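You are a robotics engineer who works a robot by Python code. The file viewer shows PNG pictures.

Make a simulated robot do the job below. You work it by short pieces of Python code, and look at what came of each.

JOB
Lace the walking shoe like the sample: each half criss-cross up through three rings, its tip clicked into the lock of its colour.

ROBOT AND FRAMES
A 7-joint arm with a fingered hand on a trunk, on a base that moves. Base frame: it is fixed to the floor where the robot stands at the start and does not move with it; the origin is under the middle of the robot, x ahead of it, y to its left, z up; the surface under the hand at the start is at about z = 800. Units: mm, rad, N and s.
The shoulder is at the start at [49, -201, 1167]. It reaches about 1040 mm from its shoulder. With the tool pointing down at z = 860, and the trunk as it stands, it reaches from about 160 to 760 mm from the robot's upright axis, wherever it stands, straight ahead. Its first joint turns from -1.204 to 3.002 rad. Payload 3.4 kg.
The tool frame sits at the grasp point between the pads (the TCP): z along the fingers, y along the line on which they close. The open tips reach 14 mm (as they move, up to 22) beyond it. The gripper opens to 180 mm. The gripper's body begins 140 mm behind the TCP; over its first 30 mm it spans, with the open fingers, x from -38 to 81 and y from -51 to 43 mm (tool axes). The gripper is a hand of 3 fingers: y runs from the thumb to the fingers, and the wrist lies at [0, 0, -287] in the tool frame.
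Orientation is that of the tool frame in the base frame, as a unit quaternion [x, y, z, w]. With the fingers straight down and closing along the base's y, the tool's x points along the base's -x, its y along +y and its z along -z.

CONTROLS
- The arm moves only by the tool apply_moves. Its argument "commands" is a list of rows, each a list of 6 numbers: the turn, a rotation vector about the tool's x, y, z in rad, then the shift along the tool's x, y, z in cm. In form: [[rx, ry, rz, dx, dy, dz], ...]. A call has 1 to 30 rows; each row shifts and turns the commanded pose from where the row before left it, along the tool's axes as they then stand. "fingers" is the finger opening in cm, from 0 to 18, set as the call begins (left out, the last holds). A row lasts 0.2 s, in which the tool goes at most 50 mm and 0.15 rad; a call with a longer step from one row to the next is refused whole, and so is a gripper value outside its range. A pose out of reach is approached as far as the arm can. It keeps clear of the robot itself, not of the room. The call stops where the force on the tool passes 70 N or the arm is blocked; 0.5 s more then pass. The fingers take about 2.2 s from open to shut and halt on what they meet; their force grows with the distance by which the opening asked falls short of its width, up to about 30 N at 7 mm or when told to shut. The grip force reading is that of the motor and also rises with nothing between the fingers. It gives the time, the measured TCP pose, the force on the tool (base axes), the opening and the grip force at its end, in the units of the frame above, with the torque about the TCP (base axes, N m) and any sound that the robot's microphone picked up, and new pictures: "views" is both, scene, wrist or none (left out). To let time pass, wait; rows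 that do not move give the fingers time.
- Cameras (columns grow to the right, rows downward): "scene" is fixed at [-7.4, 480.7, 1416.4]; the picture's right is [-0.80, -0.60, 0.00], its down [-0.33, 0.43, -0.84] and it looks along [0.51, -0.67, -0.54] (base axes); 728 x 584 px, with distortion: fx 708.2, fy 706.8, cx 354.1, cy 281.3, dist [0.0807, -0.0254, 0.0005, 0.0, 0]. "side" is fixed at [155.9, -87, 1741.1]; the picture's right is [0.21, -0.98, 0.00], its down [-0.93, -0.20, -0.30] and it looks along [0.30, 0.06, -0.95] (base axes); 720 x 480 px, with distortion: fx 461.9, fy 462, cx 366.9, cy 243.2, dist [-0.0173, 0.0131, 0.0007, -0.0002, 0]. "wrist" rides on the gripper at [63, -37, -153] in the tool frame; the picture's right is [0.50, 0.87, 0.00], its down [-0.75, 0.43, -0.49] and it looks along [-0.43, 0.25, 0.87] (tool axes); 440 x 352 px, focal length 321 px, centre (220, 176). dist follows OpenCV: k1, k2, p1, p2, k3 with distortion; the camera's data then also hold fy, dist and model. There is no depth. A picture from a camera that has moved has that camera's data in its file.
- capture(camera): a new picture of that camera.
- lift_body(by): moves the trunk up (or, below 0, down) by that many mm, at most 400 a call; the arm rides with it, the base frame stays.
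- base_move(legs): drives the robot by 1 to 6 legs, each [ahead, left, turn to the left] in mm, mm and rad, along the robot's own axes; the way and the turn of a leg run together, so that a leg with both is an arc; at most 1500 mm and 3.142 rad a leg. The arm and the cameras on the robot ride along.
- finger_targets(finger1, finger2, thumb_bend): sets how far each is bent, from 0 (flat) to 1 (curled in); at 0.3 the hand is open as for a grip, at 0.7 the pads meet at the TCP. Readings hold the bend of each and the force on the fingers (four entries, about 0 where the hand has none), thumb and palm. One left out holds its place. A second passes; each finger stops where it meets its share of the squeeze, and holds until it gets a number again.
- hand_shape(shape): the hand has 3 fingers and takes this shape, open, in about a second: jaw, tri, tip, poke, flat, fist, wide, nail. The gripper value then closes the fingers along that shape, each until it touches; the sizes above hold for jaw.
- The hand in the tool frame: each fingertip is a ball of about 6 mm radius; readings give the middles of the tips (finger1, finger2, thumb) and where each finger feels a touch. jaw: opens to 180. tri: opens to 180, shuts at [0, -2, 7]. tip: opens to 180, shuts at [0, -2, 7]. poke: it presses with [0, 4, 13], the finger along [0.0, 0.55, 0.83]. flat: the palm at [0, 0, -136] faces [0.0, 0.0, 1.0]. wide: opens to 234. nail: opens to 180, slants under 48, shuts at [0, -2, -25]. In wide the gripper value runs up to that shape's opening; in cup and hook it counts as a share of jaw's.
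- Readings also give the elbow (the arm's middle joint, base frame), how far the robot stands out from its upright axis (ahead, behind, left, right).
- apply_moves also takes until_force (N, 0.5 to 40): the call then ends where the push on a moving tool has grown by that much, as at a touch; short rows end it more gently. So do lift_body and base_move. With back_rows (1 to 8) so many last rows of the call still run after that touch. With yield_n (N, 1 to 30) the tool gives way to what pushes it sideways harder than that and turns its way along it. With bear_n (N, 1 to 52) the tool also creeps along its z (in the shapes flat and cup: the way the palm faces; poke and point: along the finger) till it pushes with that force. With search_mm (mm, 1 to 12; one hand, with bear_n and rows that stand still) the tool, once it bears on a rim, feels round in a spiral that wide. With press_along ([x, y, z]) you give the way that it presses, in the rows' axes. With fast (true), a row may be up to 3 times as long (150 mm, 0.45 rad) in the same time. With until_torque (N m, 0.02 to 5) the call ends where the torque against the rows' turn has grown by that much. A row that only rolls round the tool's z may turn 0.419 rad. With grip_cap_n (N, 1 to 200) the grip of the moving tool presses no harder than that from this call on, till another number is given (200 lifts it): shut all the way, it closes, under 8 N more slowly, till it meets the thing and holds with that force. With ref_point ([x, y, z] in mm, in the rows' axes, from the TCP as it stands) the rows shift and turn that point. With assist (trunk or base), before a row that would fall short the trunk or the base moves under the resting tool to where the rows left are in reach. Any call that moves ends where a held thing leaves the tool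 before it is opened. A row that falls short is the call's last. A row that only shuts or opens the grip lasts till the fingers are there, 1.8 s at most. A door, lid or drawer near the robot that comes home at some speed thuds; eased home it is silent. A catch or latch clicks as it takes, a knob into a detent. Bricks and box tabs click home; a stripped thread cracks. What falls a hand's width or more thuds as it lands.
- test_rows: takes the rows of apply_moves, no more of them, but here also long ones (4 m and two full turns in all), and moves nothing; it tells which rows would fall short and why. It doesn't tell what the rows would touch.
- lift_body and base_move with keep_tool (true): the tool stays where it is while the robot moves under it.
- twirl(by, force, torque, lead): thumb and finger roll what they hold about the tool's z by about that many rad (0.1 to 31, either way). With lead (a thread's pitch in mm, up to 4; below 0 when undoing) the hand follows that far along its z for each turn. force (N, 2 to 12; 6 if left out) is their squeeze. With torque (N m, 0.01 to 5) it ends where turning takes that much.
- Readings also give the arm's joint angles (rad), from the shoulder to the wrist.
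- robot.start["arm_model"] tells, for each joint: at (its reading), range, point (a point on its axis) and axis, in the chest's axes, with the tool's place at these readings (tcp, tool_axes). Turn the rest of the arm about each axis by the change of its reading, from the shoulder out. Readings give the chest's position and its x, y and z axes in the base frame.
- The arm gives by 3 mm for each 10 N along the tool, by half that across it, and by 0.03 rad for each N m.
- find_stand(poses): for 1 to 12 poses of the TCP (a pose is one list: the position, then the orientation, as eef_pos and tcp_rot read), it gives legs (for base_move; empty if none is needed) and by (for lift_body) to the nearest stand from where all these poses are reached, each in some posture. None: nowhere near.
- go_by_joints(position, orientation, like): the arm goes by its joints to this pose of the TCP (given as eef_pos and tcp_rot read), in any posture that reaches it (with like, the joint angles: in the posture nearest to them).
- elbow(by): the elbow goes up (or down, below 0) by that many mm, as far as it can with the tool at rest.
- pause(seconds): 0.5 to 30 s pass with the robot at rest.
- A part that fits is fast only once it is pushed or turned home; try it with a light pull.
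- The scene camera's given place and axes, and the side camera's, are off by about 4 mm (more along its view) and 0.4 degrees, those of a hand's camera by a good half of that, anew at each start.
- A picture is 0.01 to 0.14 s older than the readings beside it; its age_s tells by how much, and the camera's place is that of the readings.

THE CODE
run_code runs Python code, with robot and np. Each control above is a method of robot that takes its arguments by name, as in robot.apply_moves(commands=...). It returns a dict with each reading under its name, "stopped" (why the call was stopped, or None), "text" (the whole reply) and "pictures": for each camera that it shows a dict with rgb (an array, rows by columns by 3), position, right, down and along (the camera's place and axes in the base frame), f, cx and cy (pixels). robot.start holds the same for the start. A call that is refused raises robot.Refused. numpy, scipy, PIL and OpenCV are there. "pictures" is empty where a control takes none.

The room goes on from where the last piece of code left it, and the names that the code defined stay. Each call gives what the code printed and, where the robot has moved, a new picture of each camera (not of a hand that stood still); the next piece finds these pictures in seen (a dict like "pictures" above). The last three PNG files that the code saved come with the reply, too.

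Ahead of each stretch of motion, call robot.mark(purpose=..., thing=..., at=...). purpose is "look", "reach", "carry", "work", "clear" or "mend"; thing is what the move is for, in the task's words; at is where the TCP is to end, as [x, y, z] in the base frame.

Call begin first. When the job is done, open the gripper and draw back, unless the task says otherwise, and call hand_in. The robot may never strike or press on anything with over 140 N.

Request:
begin()

```text
The code runs in /workdir/runs/start0.
clock: 0.0
eef_pos: [601.0, 69.4, 1152.6]
tcp_rot: [0.0, 1.0, 0.001, -0.001]
force: [-0.9, -0.2, -0.7]
ft_torque: [-0.01, -0.01, -0.04]
grip_width: 179.6
gripper_force: 0.1
shape: jaw
bend: [0.3, 0.3, 0.3]
finger forces: [0.0, 0.0, 0.0, 0.0, 0.0, 0.0]
fingertips: [[83.5, 48.0, 6.7], [-83.2, 48.0, 6.9], [0.3, -96.4, 7.2]]
joint angles: [1.946, 0.099, -1.208, 1.307, 1.756, -2.011, -0.271]
elbow: [416.8, -211.2, 1284.2]
trunk travel left (down, up): [-275.0, 267.0]
robot x, y, heading: [-0.8, -0.8, -0.0]
stands out: [693.0, 256.0, 239.0, 291.0]
chest position: [33.5, -1.5, 1169.3]
chest axes: [[0.995, 0.0002, -0.0998], [0.0, 1.0, 0.0018], [0.0998, -0.0018, 0.995]]
at 0 s; pictures: scene, wrist, side
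```

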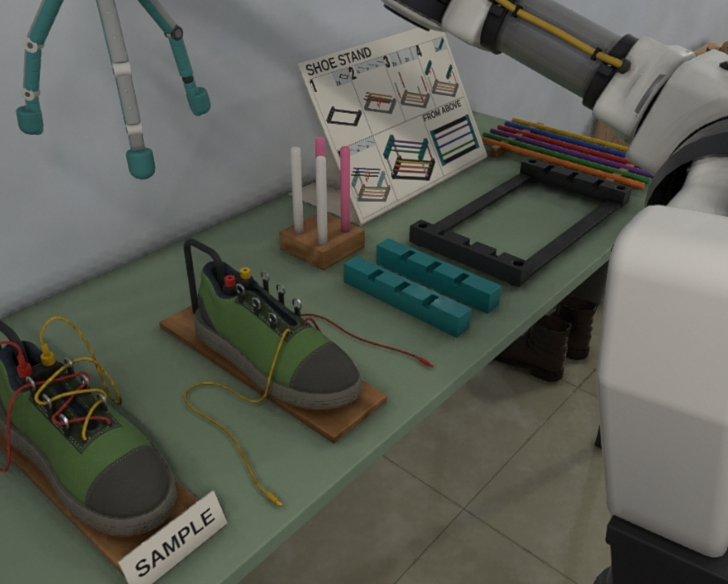

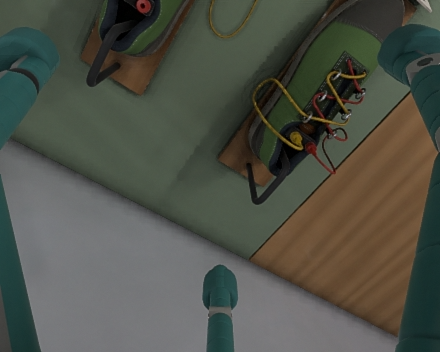

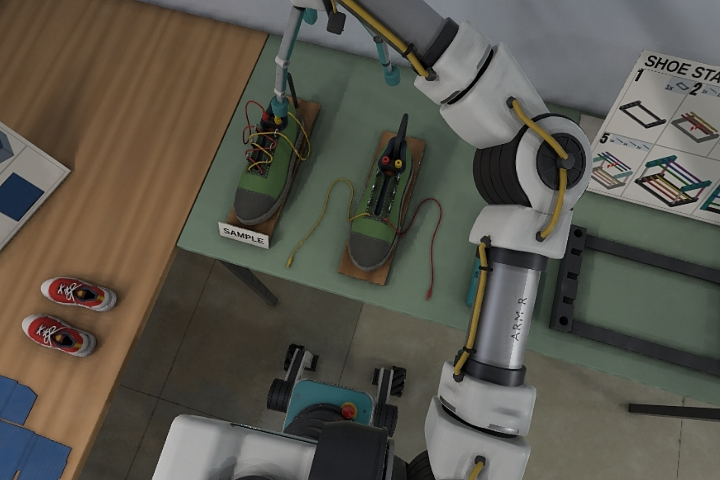

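```python
import numpy as np, cv2, time
from PIL import Image
print(robot.start.keys())
print(robot.start['arm_model'])
P=robot.start['pictures']
for k,v in P.items():
    print(k,{a:(b if a!='rgb' else b.shape) for a,b in v.items()})
def crop(im,x0,y0,x1,y1,s,name,gain=1.0):
    c=im[y0:y1,x0:x1]
    c=cv2.resize(c,None,fx=s,fy=s,interpolation=cv2.INTER_CUBIC)
    c=np.clip(c.astype(float)*gain,0,255).astype(np.uint8)
    Image.fromarray(c).save(name)
crop(P['scene']['rgb'],160,220,400,440,5,'a.png',1.5)
crop(P['scene']['rgb'],0,300,200,540,5,'b.png',1.5)
crop(P['side']['rgb'],210,80,460,310,5,'c.png',1.5)
```

```text
dict_keys(['stopped', 'text', 'clock', 'eef_pos', 'tcp_rot', 'force', 'ft_torque', 'grip_width', 'gripper_force', 'shape', 'bend', 'finger forces', 'fingertips', 'joint angles', 'elbow', 'trunk travel left (down, up)', 'robot x, y, heading', 'stands out', 'chest position', 'chest axes', 'pictures', 'arm_model'])
{'at': [1.94691, 0.09931, -1.20724, 1.30743, 1.75615, -2.01132, -0.27018], 'range': [[-1.15192, 2.96706], [-0.40143, 2.56563], [-2.56563, 2.56563], [0.03491, 2.51327], [-2.86234, 2.86234], [-2.00713, 2.00713], [-3.00197, 3.00197]], 'point': [[15.2, -123.9, 0.5], [15.2, -198.8, 0.6], [121.9, -210.2, 43.3], [369.3, -206.9, 154.4], [420.7, -118.5, 213.6], [531.7, 74.6, 328.1], [537.4, 74.5, 273.3]], 'axis': [[-0.0002, -1.0, 0.0018], [0.371, -0.0018, -0.9286], [0.924, -0.0986, 0.3693], [-0.3795, -0.3522, 0.8555], [0.1964, 0.873, 0.4465], [0.9586, -0.2668, 0.0999], [0.1029, -0.0028, -0.9947]], 'slides': [False, False, False, False, False, False, False], 'tcp': [561.3, 73.8, 42.4], 'tool_axes': [[-0.9947, 0.0, -0.1029], [0.0003, 1.0, -0.0028], [0.1029, -0.0028, -0.9947]]}
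scene {'position': array([  -7.4,  480.7, 1416.4]), 'right': array([-0.7962, -0.605 ,  0.    ]), 'down': array([-0.3268,  0.4301, -0.8415]), 'along': array([ 0.5091, -0.67  , -0.5402]), 'f': 708.2, 'cx': 354.1, 'cy': 281.3, 'fy': 706.8, 'dist': array([ 0.0807, -0.0254,  0.0005,  0.    ,  0.    ]), 'model': 'radial', 'age_s': 0.023, 'rgb': (584, 728, 3)}
wrist {'position': array([ 537.8,   33.3, 1306.2]), 'right': array([-0.5004,  0.8658,  0.0018]), 'down': array([0.7548, 0.4352, 0.491 ]), 'along': array([ 0.4242,  0.2471, -0.8712]), 'f': 321.4, 'cx': 220.0, 'cy': 176.0, 'age_s': 0.054, 'rgb': (352, 440, 3)}
side {'position': array([ 155.9,  -87. , 1741.1]), 'right': array([ 0.2101, -0.9777,  0.    ]), 'down': array([-0.9313, -0.2001, -0.3043]), 'along': array([ 0.2975,  0.0639, -0.9526]), 'f': 461.9, 'cx': 366.9, 'cy': 243.2, 'fy': 462.0, 'dist': array([-0.0173,  0.0131,  0.0007, -0.0002,  0.    ]), 'model': 'radial', 'age_s': 0.022, 'rgb': (480, 720, 3)}
at 0 s; pictures: a.png, b.png, c.png
```

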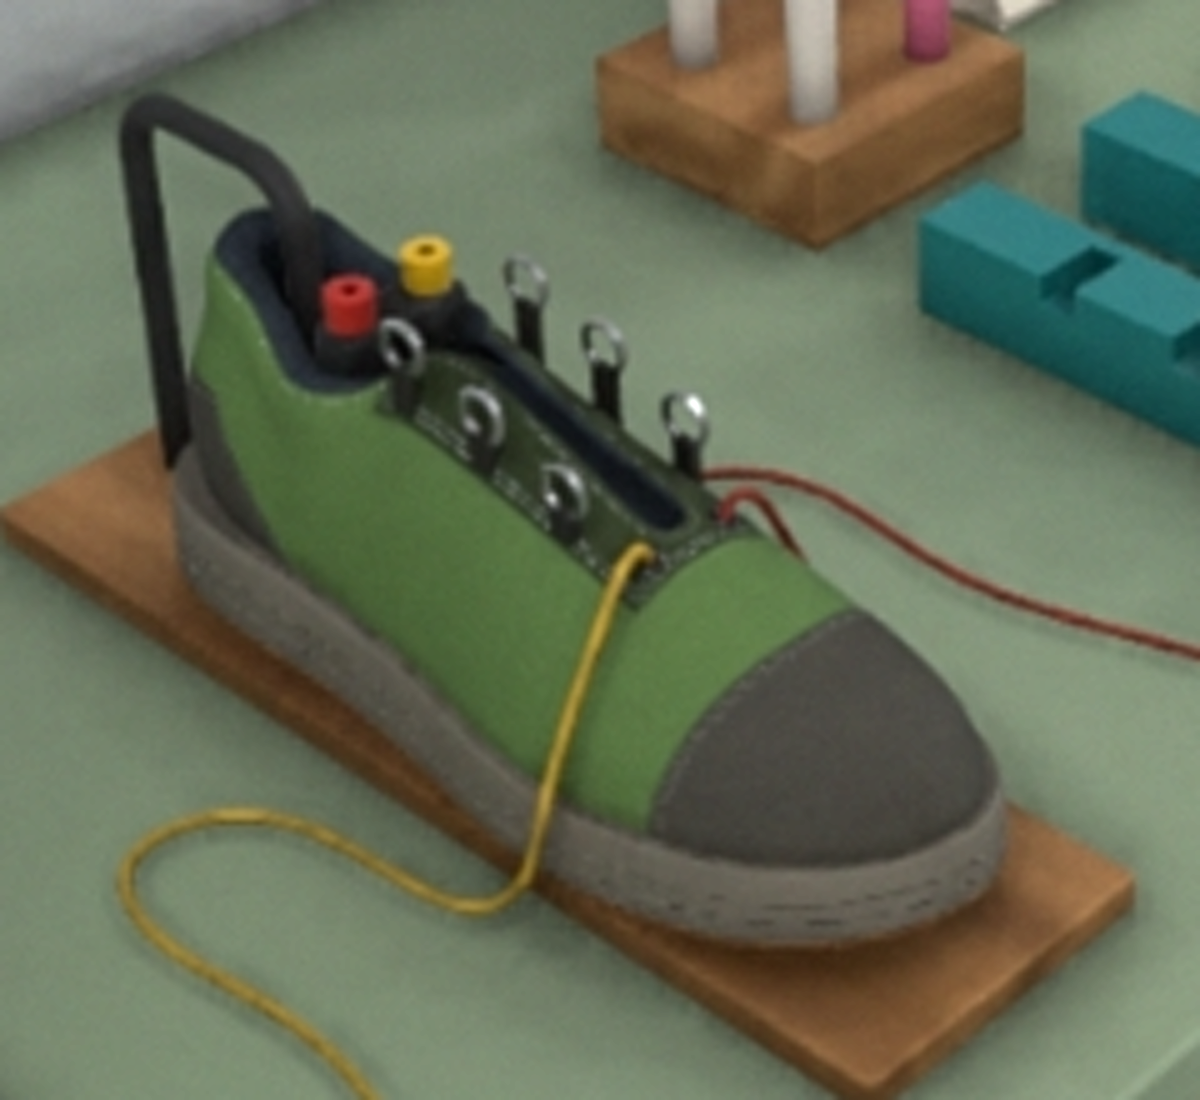

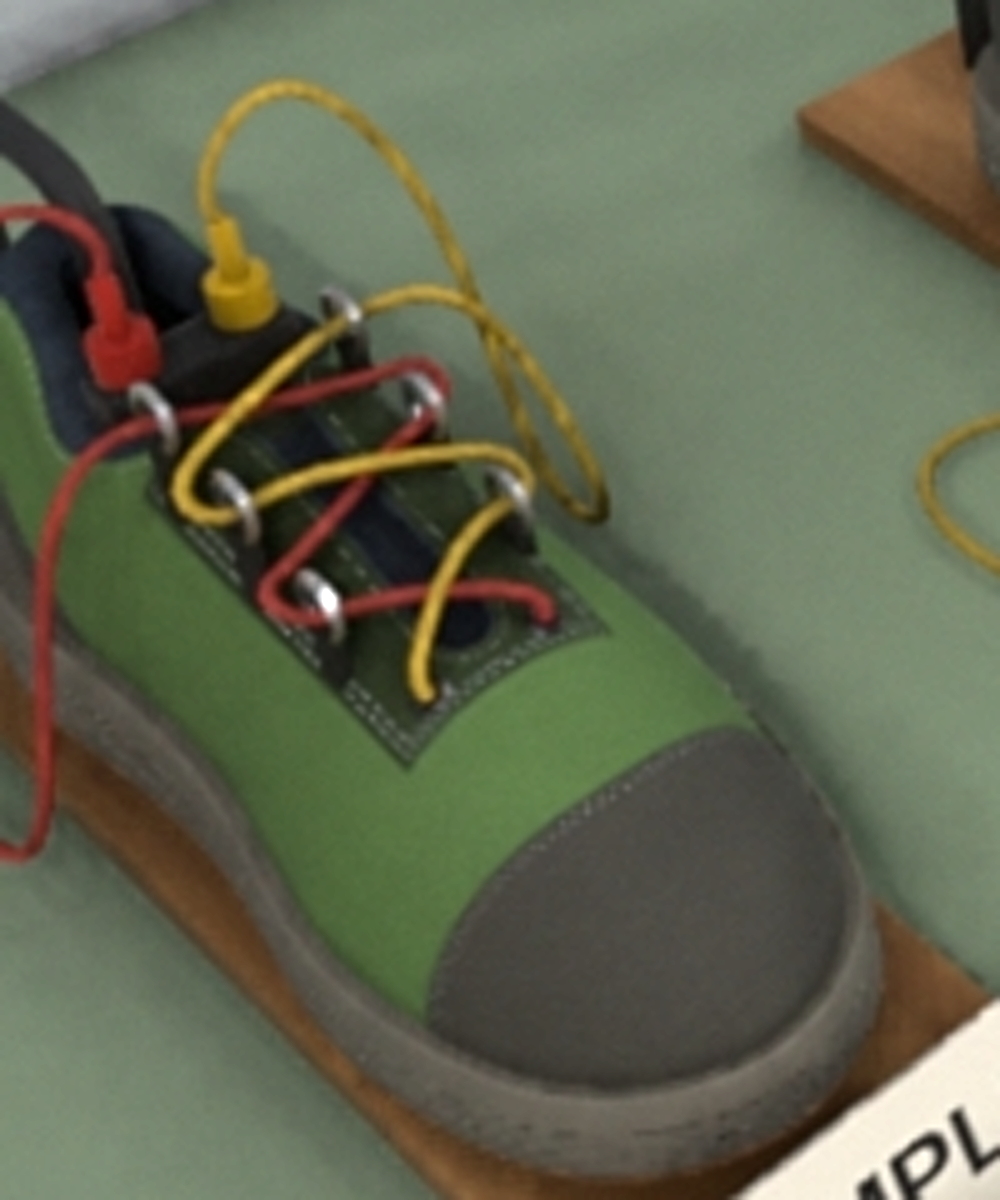

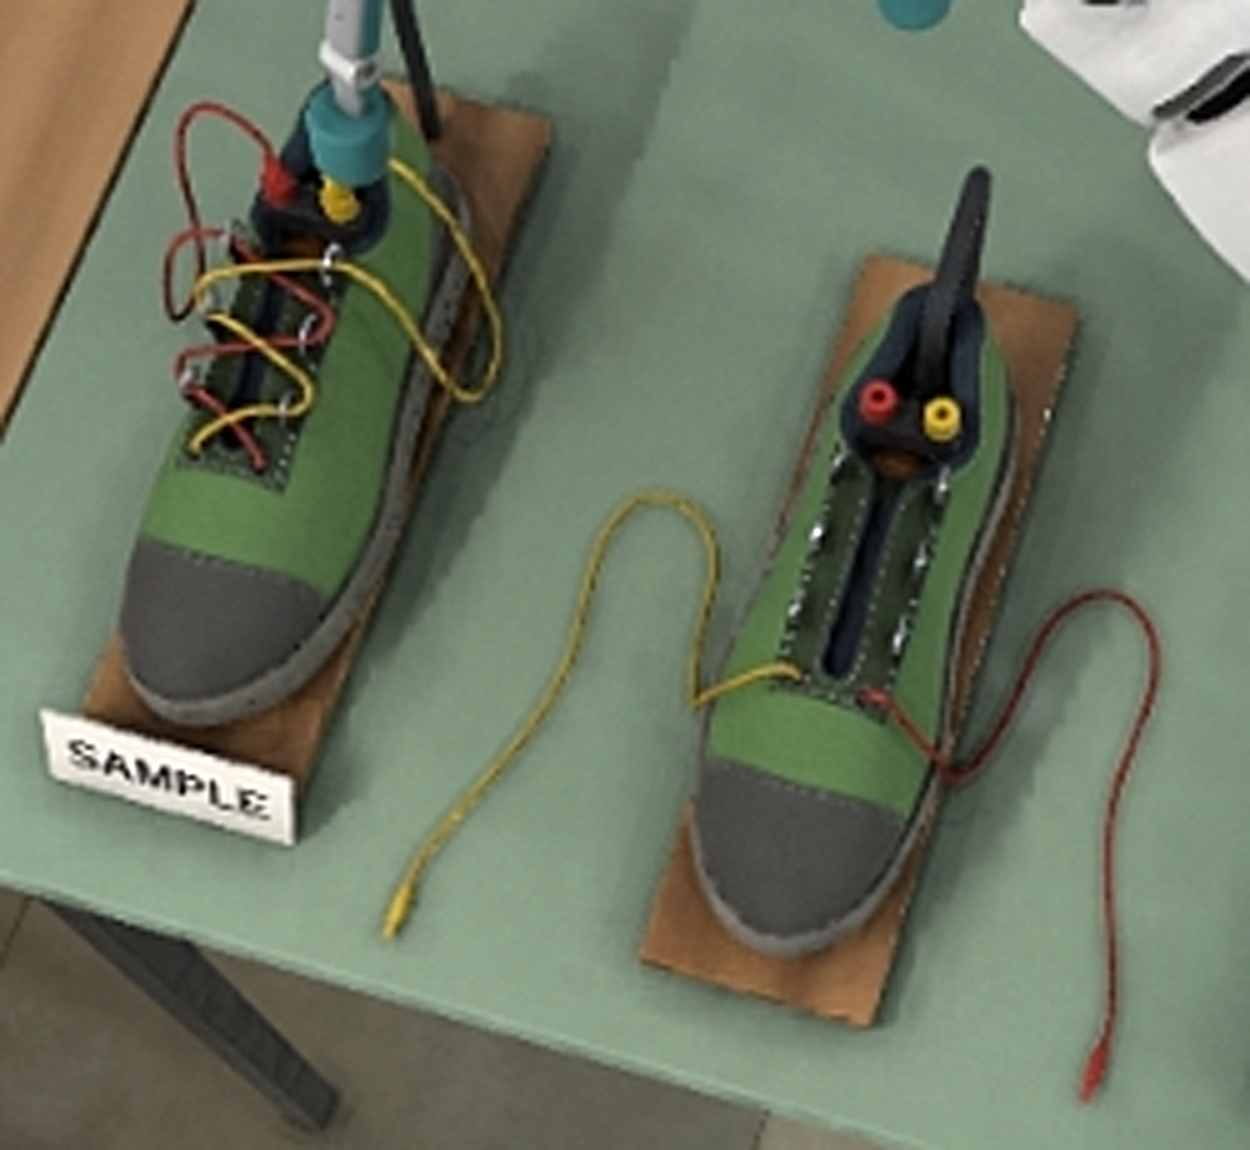

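```python
from scipy.spatial.transform import Rotation as Rot
def cap(cam,n=8):
    ims=[];
    for i in range(n):
        r=robot.capture(camera=cam)
        p=r['pictures'][cam]; ims.append(p['rgb'].astype(np.float32))
    q=dict(p); q['rgb']=np.mean(ims,0); q['r']={k:v for k,v in r.items() if k!='pictures'}
    return q
t0=time.time()
S0=cap('scene',12); D0=cap('side',12); W0=cap('wrist',12)
print(time.time()-t0, S0['r'])
def ray(c,u,v):
    K=np.array([[c['f'],0,c['cx']],[0,c.get('fy',c['f']),c['cy']],[0,0,1.]])
    d=c.get('dist',np.zeros(5))
    x,y=cv2.undistortPoints(np.array([[[u,v]]],float),K,np.array(d,float))[0,0]
    w=x*np.array(c['right'])+y*np.array(c['down'])+np.array(c['along'])
    return np.array(c['position'],float),w/np.linalg.norm(w)
def proj(c,p):
    p=np.atleast_2d(np.array(p,float))-np.array(c['position'])
    X=np.stack([p@np.array(c['right']),p@np.array(c['down']),p@np.array(c['along'])],1)
    x=X[:,0]/X[:,2];y=X[:,1]/X[:,2]
    k=c.get('dist',np.zeros(5)); r2=x*x+y*y
    rad=1+k[0]*r2+k[1]*r2**2+k[4]*r2**3
    xd=x*rad+2*k[2]*x*y+k[3]*(r2+2*x*x); yd=y*rad+k[2]*(r2+2*y*y)+2*k[3]*x*y
    o=np.stack([c['f']*xd+c['cx'],c.get('fy',c['f'])*yd+c['cy']],1)
    return o[0] if len(o)==1 else o
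def tri(*obs):
    A=np.zeros((3,3));b=np.zeros(3);rs=[]
    for c,u,v in obs:
        o,d=ray(c,u,v);M=np.eye(3)-np.outer(d,d);A+=M;b+=M@o;rs.append((o,M))
    p=np.linalg.solve(A,b)
    return p,[round(float(np.linalg.norm(M@(p-o))),1) for o,M in rs]
def onz(c,u,v,z):
    o,d=ray(c,u,v);return o+d*(z-o[2])/d[2]
def show(c,x0,y0,x1,y1,s,name,gain=1.4,pts=None,grid=10,gamma=1.0,lines=None):
    im=c['rgb'] if isinstance(c,dict) else c
    H,W=im.shape[:2]
    x0=int(max(0,x0));y0=int(max(0,y0));x1=int(min(W,x1));y1=int(min(H,y1))
    a=cv2.resize(im[y0:y1,x0:x1].astype(np.float32),None,fx=s,fy=s,interpolation=cv2.INTER_CUBIC)
    a=np.clip(a*gain,0,255)
    a=np.ascontiguousarray((255*(a/255)**gamma).astype(np.uint8))
    f=lambda u,v:(int(round((u-x0+.5)*s-.5)),int(round((v-y0+.5)*s-.5)))
    if grid:
        for u in range(-(-x0//grid)*grid,x1,grid):
            X=f(u,0)[0];cv2.line(a,(X,0),(X,8),(255,255,255),1);cv2.putText(a,str(u),(X-12,20),0,0.4,(255,255,255),1)
        for v in range(-(-y0//grid)*grid,y1,grid):
            Y=f(0,v)[1];cv2.line(a,(0,Y),(8,Y),(255,255,255),1);cv2.putText(a,str(v),(10,Y+4),0,0.4,(255,255,255),1)
    if pts is not None:
        for p in np.atleast_2d(pts):
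            cv2.drawMarker(a,f(*p),(255,0,255),cv2.MARKER_CROSS,9,1)
    if lines is not None:
        for L in lines:
            cv2.polylines(a,[np.array([f(*p) for p in L],np.int32)],False,(0,255,255),1,cv2.LINE_AA)
    if name: Image.fromarray(a).save(name)
    return a
np.set_printoptions(precision=2,suppress=True,linewidth=160)
show(S0,210,255,330,345,10,'a.png',1.6)
show(D0,345,145,425,235,12,'b.png',1.6)
show(W0,240,40,380,190,8,'c.png',2.0)
```

```text
19.479170083999634 {'stopped': None, 'text': 'taken', 'taken': ''}
at 0 s; pictures: a.png, b.png, c.png
```

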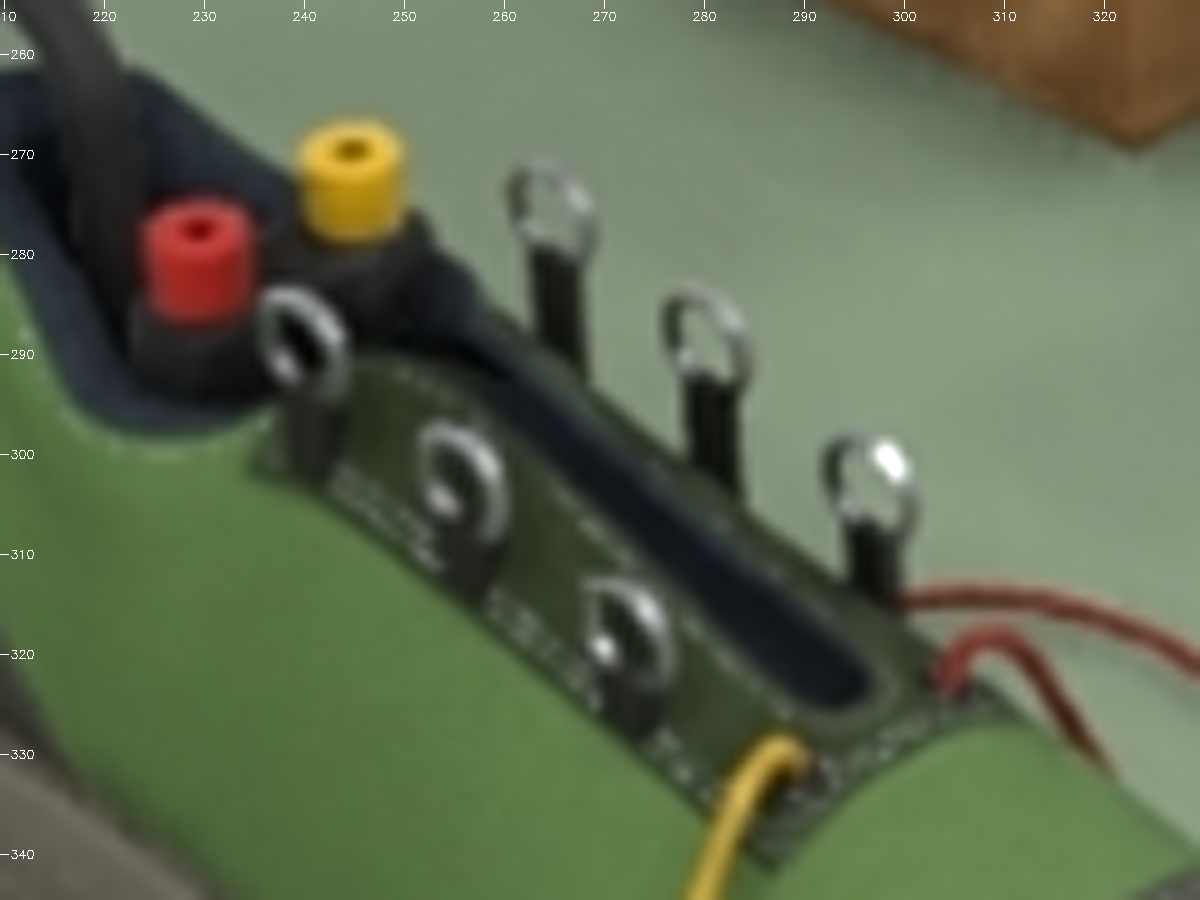

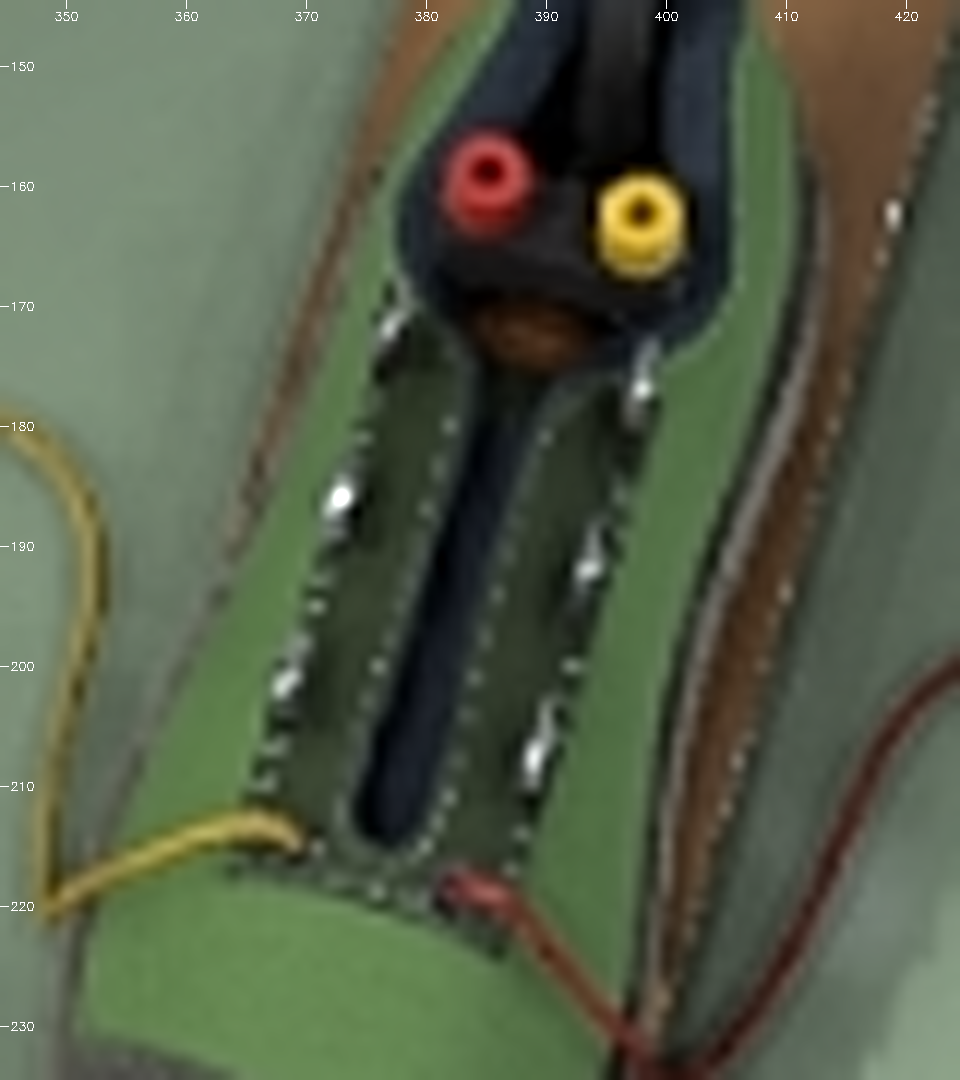

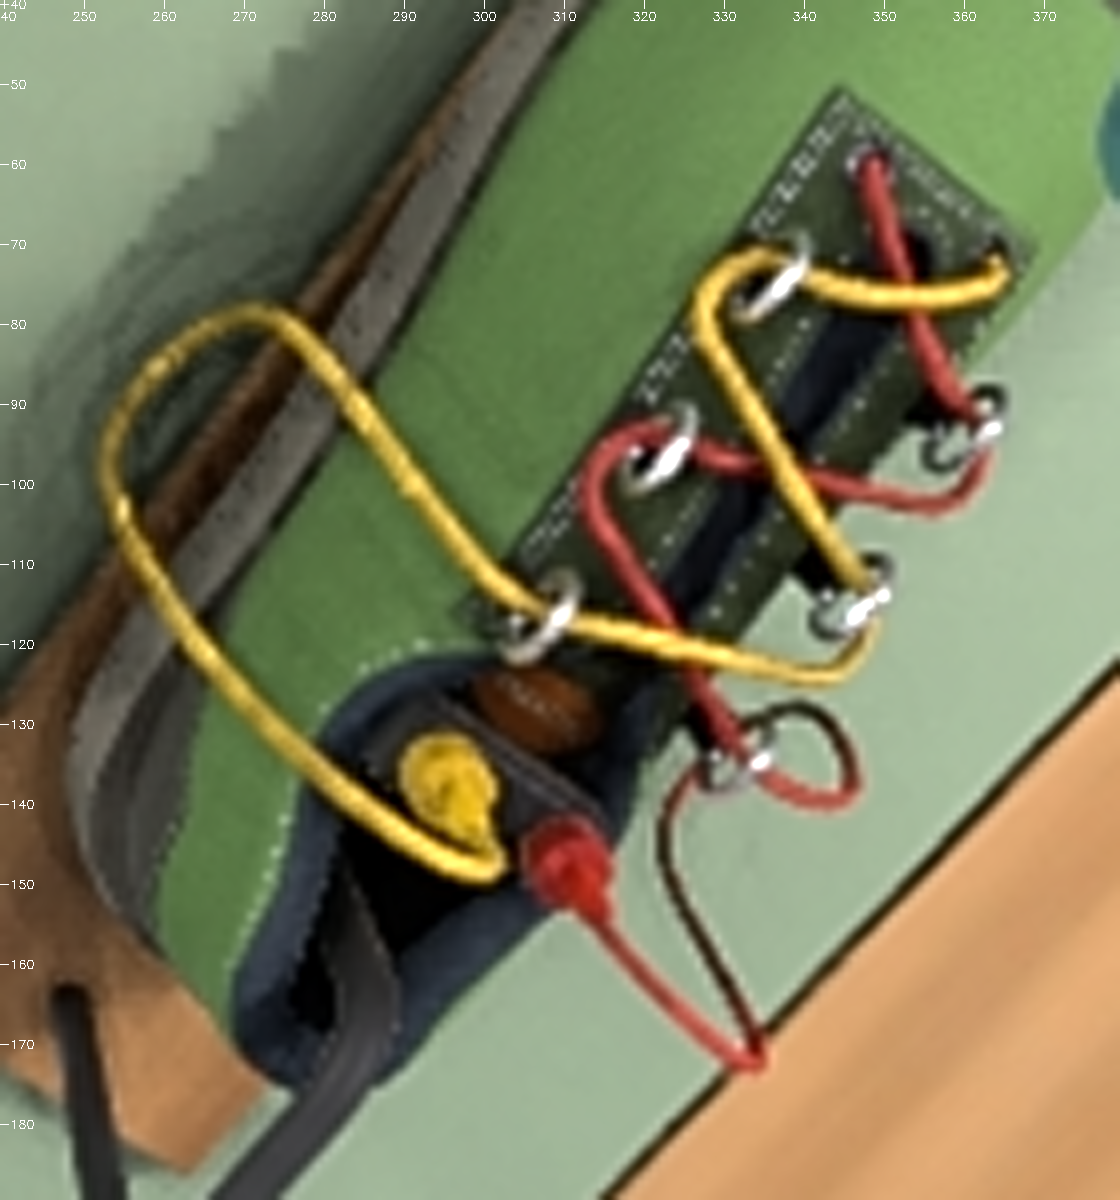

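```python
F={'lockR':((229.4,277.4),(385.1,158.7)),'lockY':((244.8,269.5),(398,162.1)),
'L3':((239.7,288.8),(377.3,172)),'L2':((255.8,302.6),(372.9,187)),'L1':((272.3,318),(368.4,202.3)),
'R3':((264.7,276),(397.8,177.4)),'R2':((280.3,288.7),(393.5,192.4)),'R1':((296.5,303.5),(389.2,208)),
'rootY':((289.8,332),(369.5,215.3)),'rootR':((304.6,324),(382,218.7))}
G={}
for k,(a,b) in F.items():
    G[k],e=tri((S0,*a),(D0,*b));print(k,G[k],e)
a=show(S0,255,480,295,515,14,None,1.5);b=show(S0,405,345,445,380,14,None,1.5)
c=show(D0,275,245,305,275,16,None,1.5);d=show(D0,413,278,443,308,16,None,1.5)
Image.fromarray(np.hstack([a,b])).save('a.png');Image.fromarray(np.hstack([c,d])).save('b.png')
show(S0,0,325,110,440,10,'c.png',1.6)
```

```text
lockR [584.13 -31.92 931.44] [1.7, 1.7]
lockY [582.42 -57.91 931.13] [1.7, 1.7]
L3 [554.6  -22.14 930.22] [0.5, 0.5]
L2 [525.19 -19.66 922.76] [0.4, 0.4]
L1 [495.92 -17.01 913.57] [0.3, 0.3]
R3 [551.45 -63.36 929.81] [0.9, 0.9]
R2 [522.25 -60.88 922.91] [0.5, 0.5]
R1 [493.09 -58.58 913.27] [0.1, 0.1]
rootY [475.4  -23.8  897.85] [0.9, 0.9]
rootR [473.97 -49.16 895.93] [1.2, 1.2]
at 0 s; pictures: a.png, b.png, c.png
```

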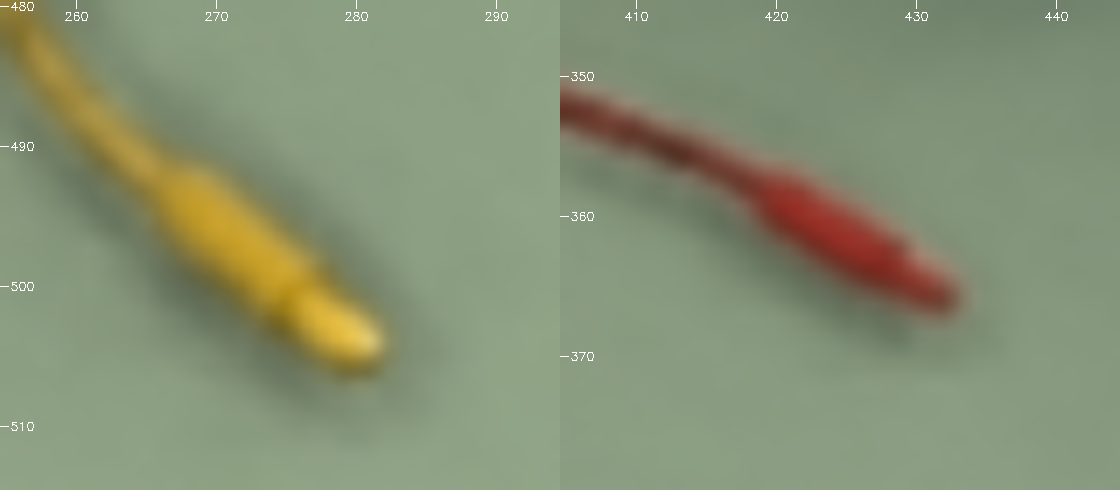

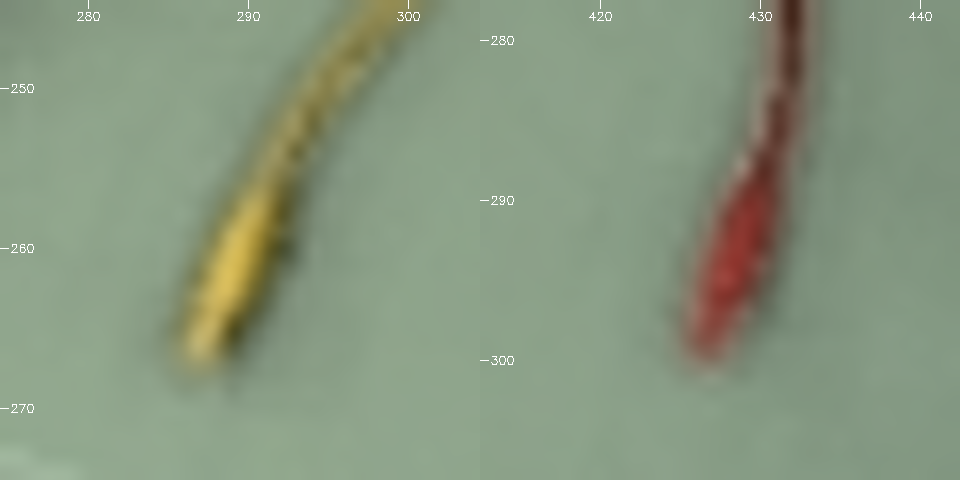

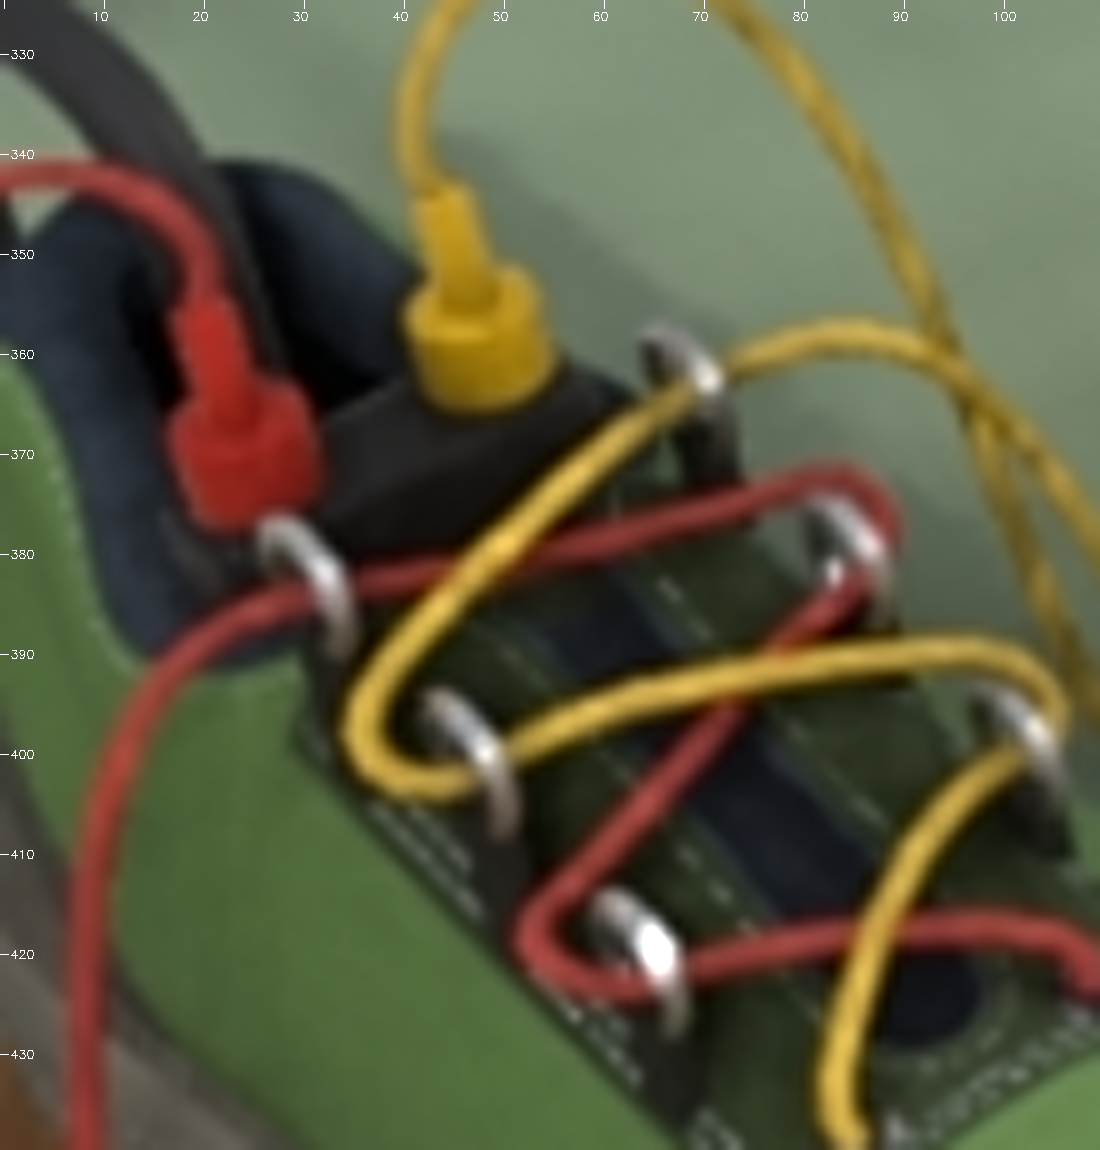

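```python
T={'Ytip':((281.6,505),(286.8,267.6)),'Yback':((266.4,493.2),(291.2,256.3)),'Ystep':((276,501),(288.3,264)),
'Rtip':((433,366.3),(426.3,300.6)),'Rback':((419,358.3),(430,288.3))}
for k,(a,b) in T.items():
    G[k],e=tri((S0,*a),(D0,*b));print(k,G[k],e)
for k in ['Ytip','Yback','Ystep','Rtip','Rback']:
    print(k,onz(S0,*T[k][0],803),onz(D0,*T[k][1],803))
# board corners, handle
for k,a,b in [('bFL',(334.5,437),(338,271.5)),('bFR',(386.5,396),(384,284.5)),('bBL',(160,322.5),(384,131)),('handle top',(190.5,241),(405.5,115))]:
    print(k,*tri((S0,*a),(D0,*b)))
def length(pts): 
    pts=np.array(pts);return np.linalg.norm(np.diff(pts,axis=0),axis=1).sum()
yp=[(695,705),(697,650),(710,590),(713,545),(695,510),(660,497),(625,510),(597,555),(580,630),(545,705),(490,780),(440,840),(410,885),(388,940)]
yp=[onz(D0,210+u/5-.5,80+v/5-.5,802) for u,v in yp];print(np.array(yp),length(yp)+np.linalg.norm(yp[0]-G['rootY'])*1.15)
rp=[(950,780),(985,755),(1020,690),(1045,630),(1075,600),(1110,595),(1140,615),(1157,660),(1145,715),(1115,790),(1107,870),(1112,980),(1103,1045),(1085,1103)]
rp=[onz(D0,210+u/5-.5,80+v/5-.5,802) for u,v in rp];print(np.array(rp),length(rp)+np.linalg.norm(rp[0]-G['rootR'])*1.15)
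show(D0,200,60,620,360,3,'a.png',1.4,grid=20)
show(W0,0,0,440,352,3,'b.png',1.8,grid=20)
show(S0,0,0,240,200,5,'c.png',1.4,grid=20)
```

```text
Ytip [358.15 126.09 814.16] [0.5, 0.5]
Yback [383.38 123.5  812.49] [1.2, 1.2]
Ystep [366.61 125.31 813.45] [0.3, 0.3]
Rtip [ 352.91 -168.37  809.56] [0.7, 0.7]
Rback [ 378.66 -171.92  808.76] [0.6, 0.6]
Ytip [364.37 119.38 803.  ] [361.08 128.91 803.  ]
Yback [388.21 117.59 803.  ] [386.86 126.26 803.  ]
Ystep [372.74 119.07 803.  ] [369.3  127.86 803.  ]
Rtip [ 357.48 -175.26  803.  ] [ 353.67 -169.17  803.  ]
Rback [ 381.71 -178.21  803.  ] [ 380.59 -172.24  803.  ]
bFL [371.49  20.01 818.98] [0.2, 0.2]
bFR [365.84 -77.69 814.96] [0.1, 0.1]
bBL [713.43  -7.54 817.59] [1.4, 1.4]
handle top [680.85 -53.85 942.59] [3.0, 3.0]
[[491.32  25.86 802.  ]
 [516.5   30.7  802.  ]
 [545.44  31.4  802.  ]
 [566.85  34.87 802.  ]
 [581.8   46.46 802.  ]
 [584.73  63.18 802.  ]
 [575.24  77.   802.  ]
 [551.34  84.07 802.  ]
 [514.93  82.95 802.  ]
 [477.66  89.48 802.  ]
 [439.37 104.28 802.  ]
 [408.77 118.41 802.  ]
 [386.82 125.75 802.  ]
 [361.64 128.58 802.  ]] 476.85217527663156
[[ 480.84  -88.76  802.  ]
 [ 495.17 -101.36  802.  ]
 [ 527.8  -110.72  802.  ]
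 [ 557.78 -116.39  802.  ]
 [ 574.6  -126.81  802.  ]
 [ 580.21 -141.49  802.  ]
 [ 573.59 -155.99  802.  ]
 [ 554.19 -166.73  802.  ]
 [ 527.81 -165.78  802.  ]
 [ 491.28 -158.8   802.  ]
 [ 455.3  -161.47  802.  ]
 [ 408.5  -171.6   802.  ]
 [ 380.46 -172.61  802.  ]
 [ 354.99 -169.49  802.  ]] 475.9197590259166
at 0 s; pictures: a.png, b.png, c.png
```

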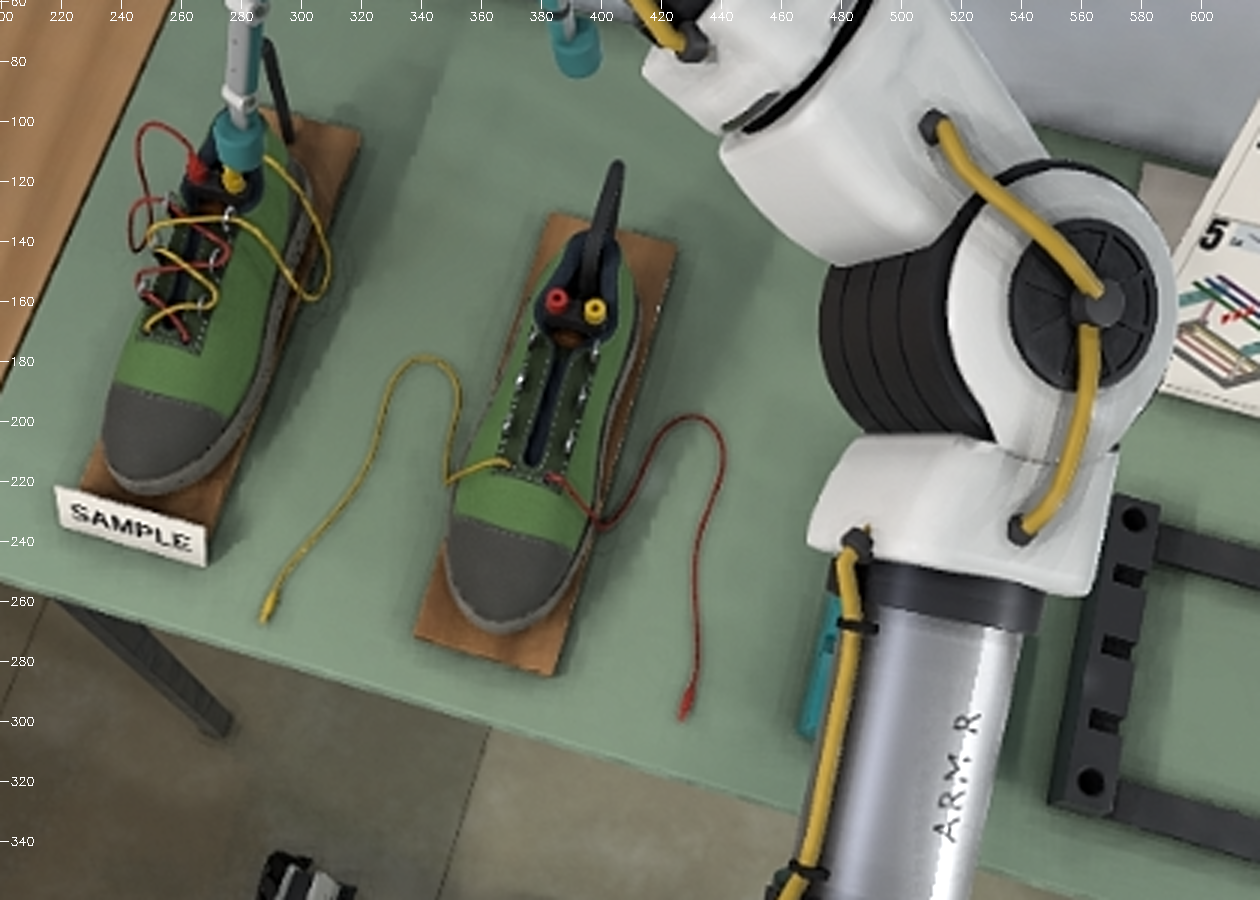

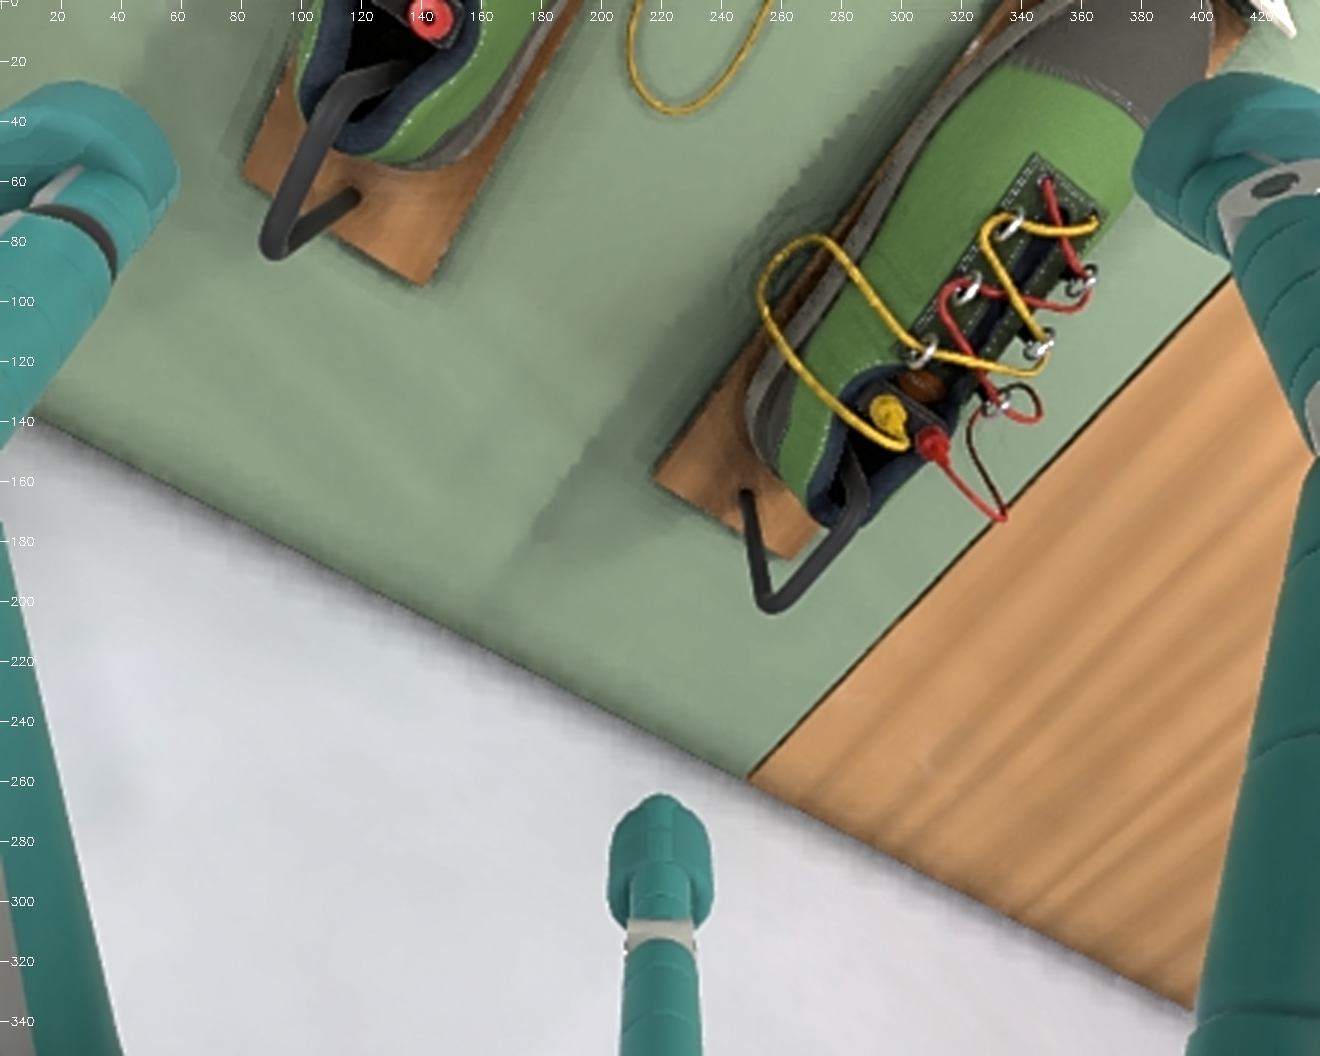

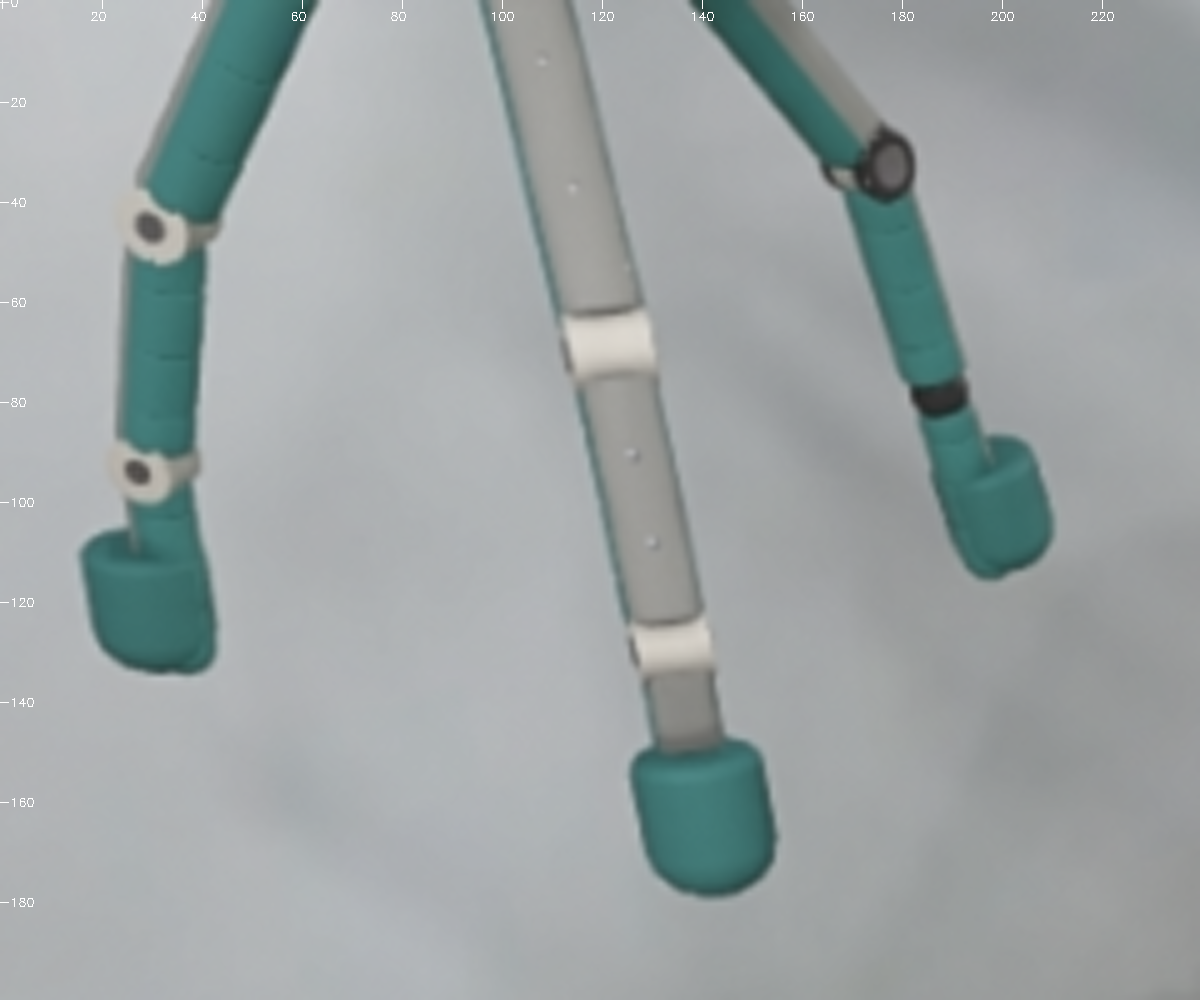

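```python
ST={'r':robot.start}
def upd(r):
    if 'eef_pos' in r: ST['r']=r
    return r
def pose():
    r=ST['r'];return np.array(r['eef_pos'],float),Rot.from_quat(r['tcp_rot']).as_matrix()
E_T=np.array([np.cos(np.pi/6),-.5,0]);C_T=np.array([.5,np.cos(np.pi/6),0])
PF=np.stack([E_T,C_T,[0,0,1.]],1)   # pinch frame in tool frame
def ori(az,pitch=0,roll=0):
    a=np.radians(az);e=np.array([np.cos(a),np.sin(a),0]);z=np.array([0,0,-1.]);c=np.cross(z,e)
    M=np.stack([e,c,z],1)@Rot.from_euler('y',-pitch,degrees=True).as_matrix()@Rot.from_euler('x',roll,degrees=True).as_matrix()
    return M@PF.T
def unori(R):
    M=R@PF;e=M[:,0];az=np.degrees(np.arctan2(e[1],e[0]))%360;pi=-np.degrees(np.arcsin(e[2]))
    D=(ori(az,pi)@PF).T@M
    return np.array([az,pi,np.degrees(np.arctan2(D[2,1],D[1,1]))])
def rows_from(poses,p=None,R=None):
    if p is None: p,R=pose()
    rows=[]
    for q,Q in poses:
        rows.append([*Rot.from_matrix(R.T@Q).as_rotvec(),*(R.T@(np.array(q)-p)/10)]);p,R=np.array(q,float),Q
    return [[float(x) for x in r] for r in rows]
def test(poses):
    r=robot.test_rows(commands=rows_from(poses));print(r['text'])
p,R=pose();print(unori(R))
tips=p+np.array(ST['r']['fingertips'])@R.T
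show(S0,0,60,240,200,5,'a.png',1.4,grid=20,pts=proj(S0,tips))
show(W0,0,0,440,352,3,'b.png',1.8,grid=20,pts=proj(W0,tips))
test([((480,-70,1040),ori(195)),((390,-172,880),ori(174)),((390,-172,815),ori(174)),((440,-120,960),ori(120)),((490,-45,925),ori(65,15)),((495,-10,920),ori(85,40)),((495,200,1200),ori(85,0)),((495,100,1050),ori(174,0)),((515,-30,935),ori(285,15)),((520,-70,925),ori(265,40))])
```

```text
[210.    -0.04  -0.16]
would fall short: row 2, 3, 4 (row 2: joint 4 at its end (1 is at the shoulder); short by 29.0 mm and 0.052 rad; another posture of the arm reaches the last pose; with assist the robot looks for a place from which the rows are in reach)
fingertips at the last pose, as now bent (base frame): [[434.0, -94.0, 889.0], [526.0, 9.0, 982.0], [599.0, -109.0, 890.0]]
at 0 s; pictures: scene, wrist, side, a.png, b.png
```

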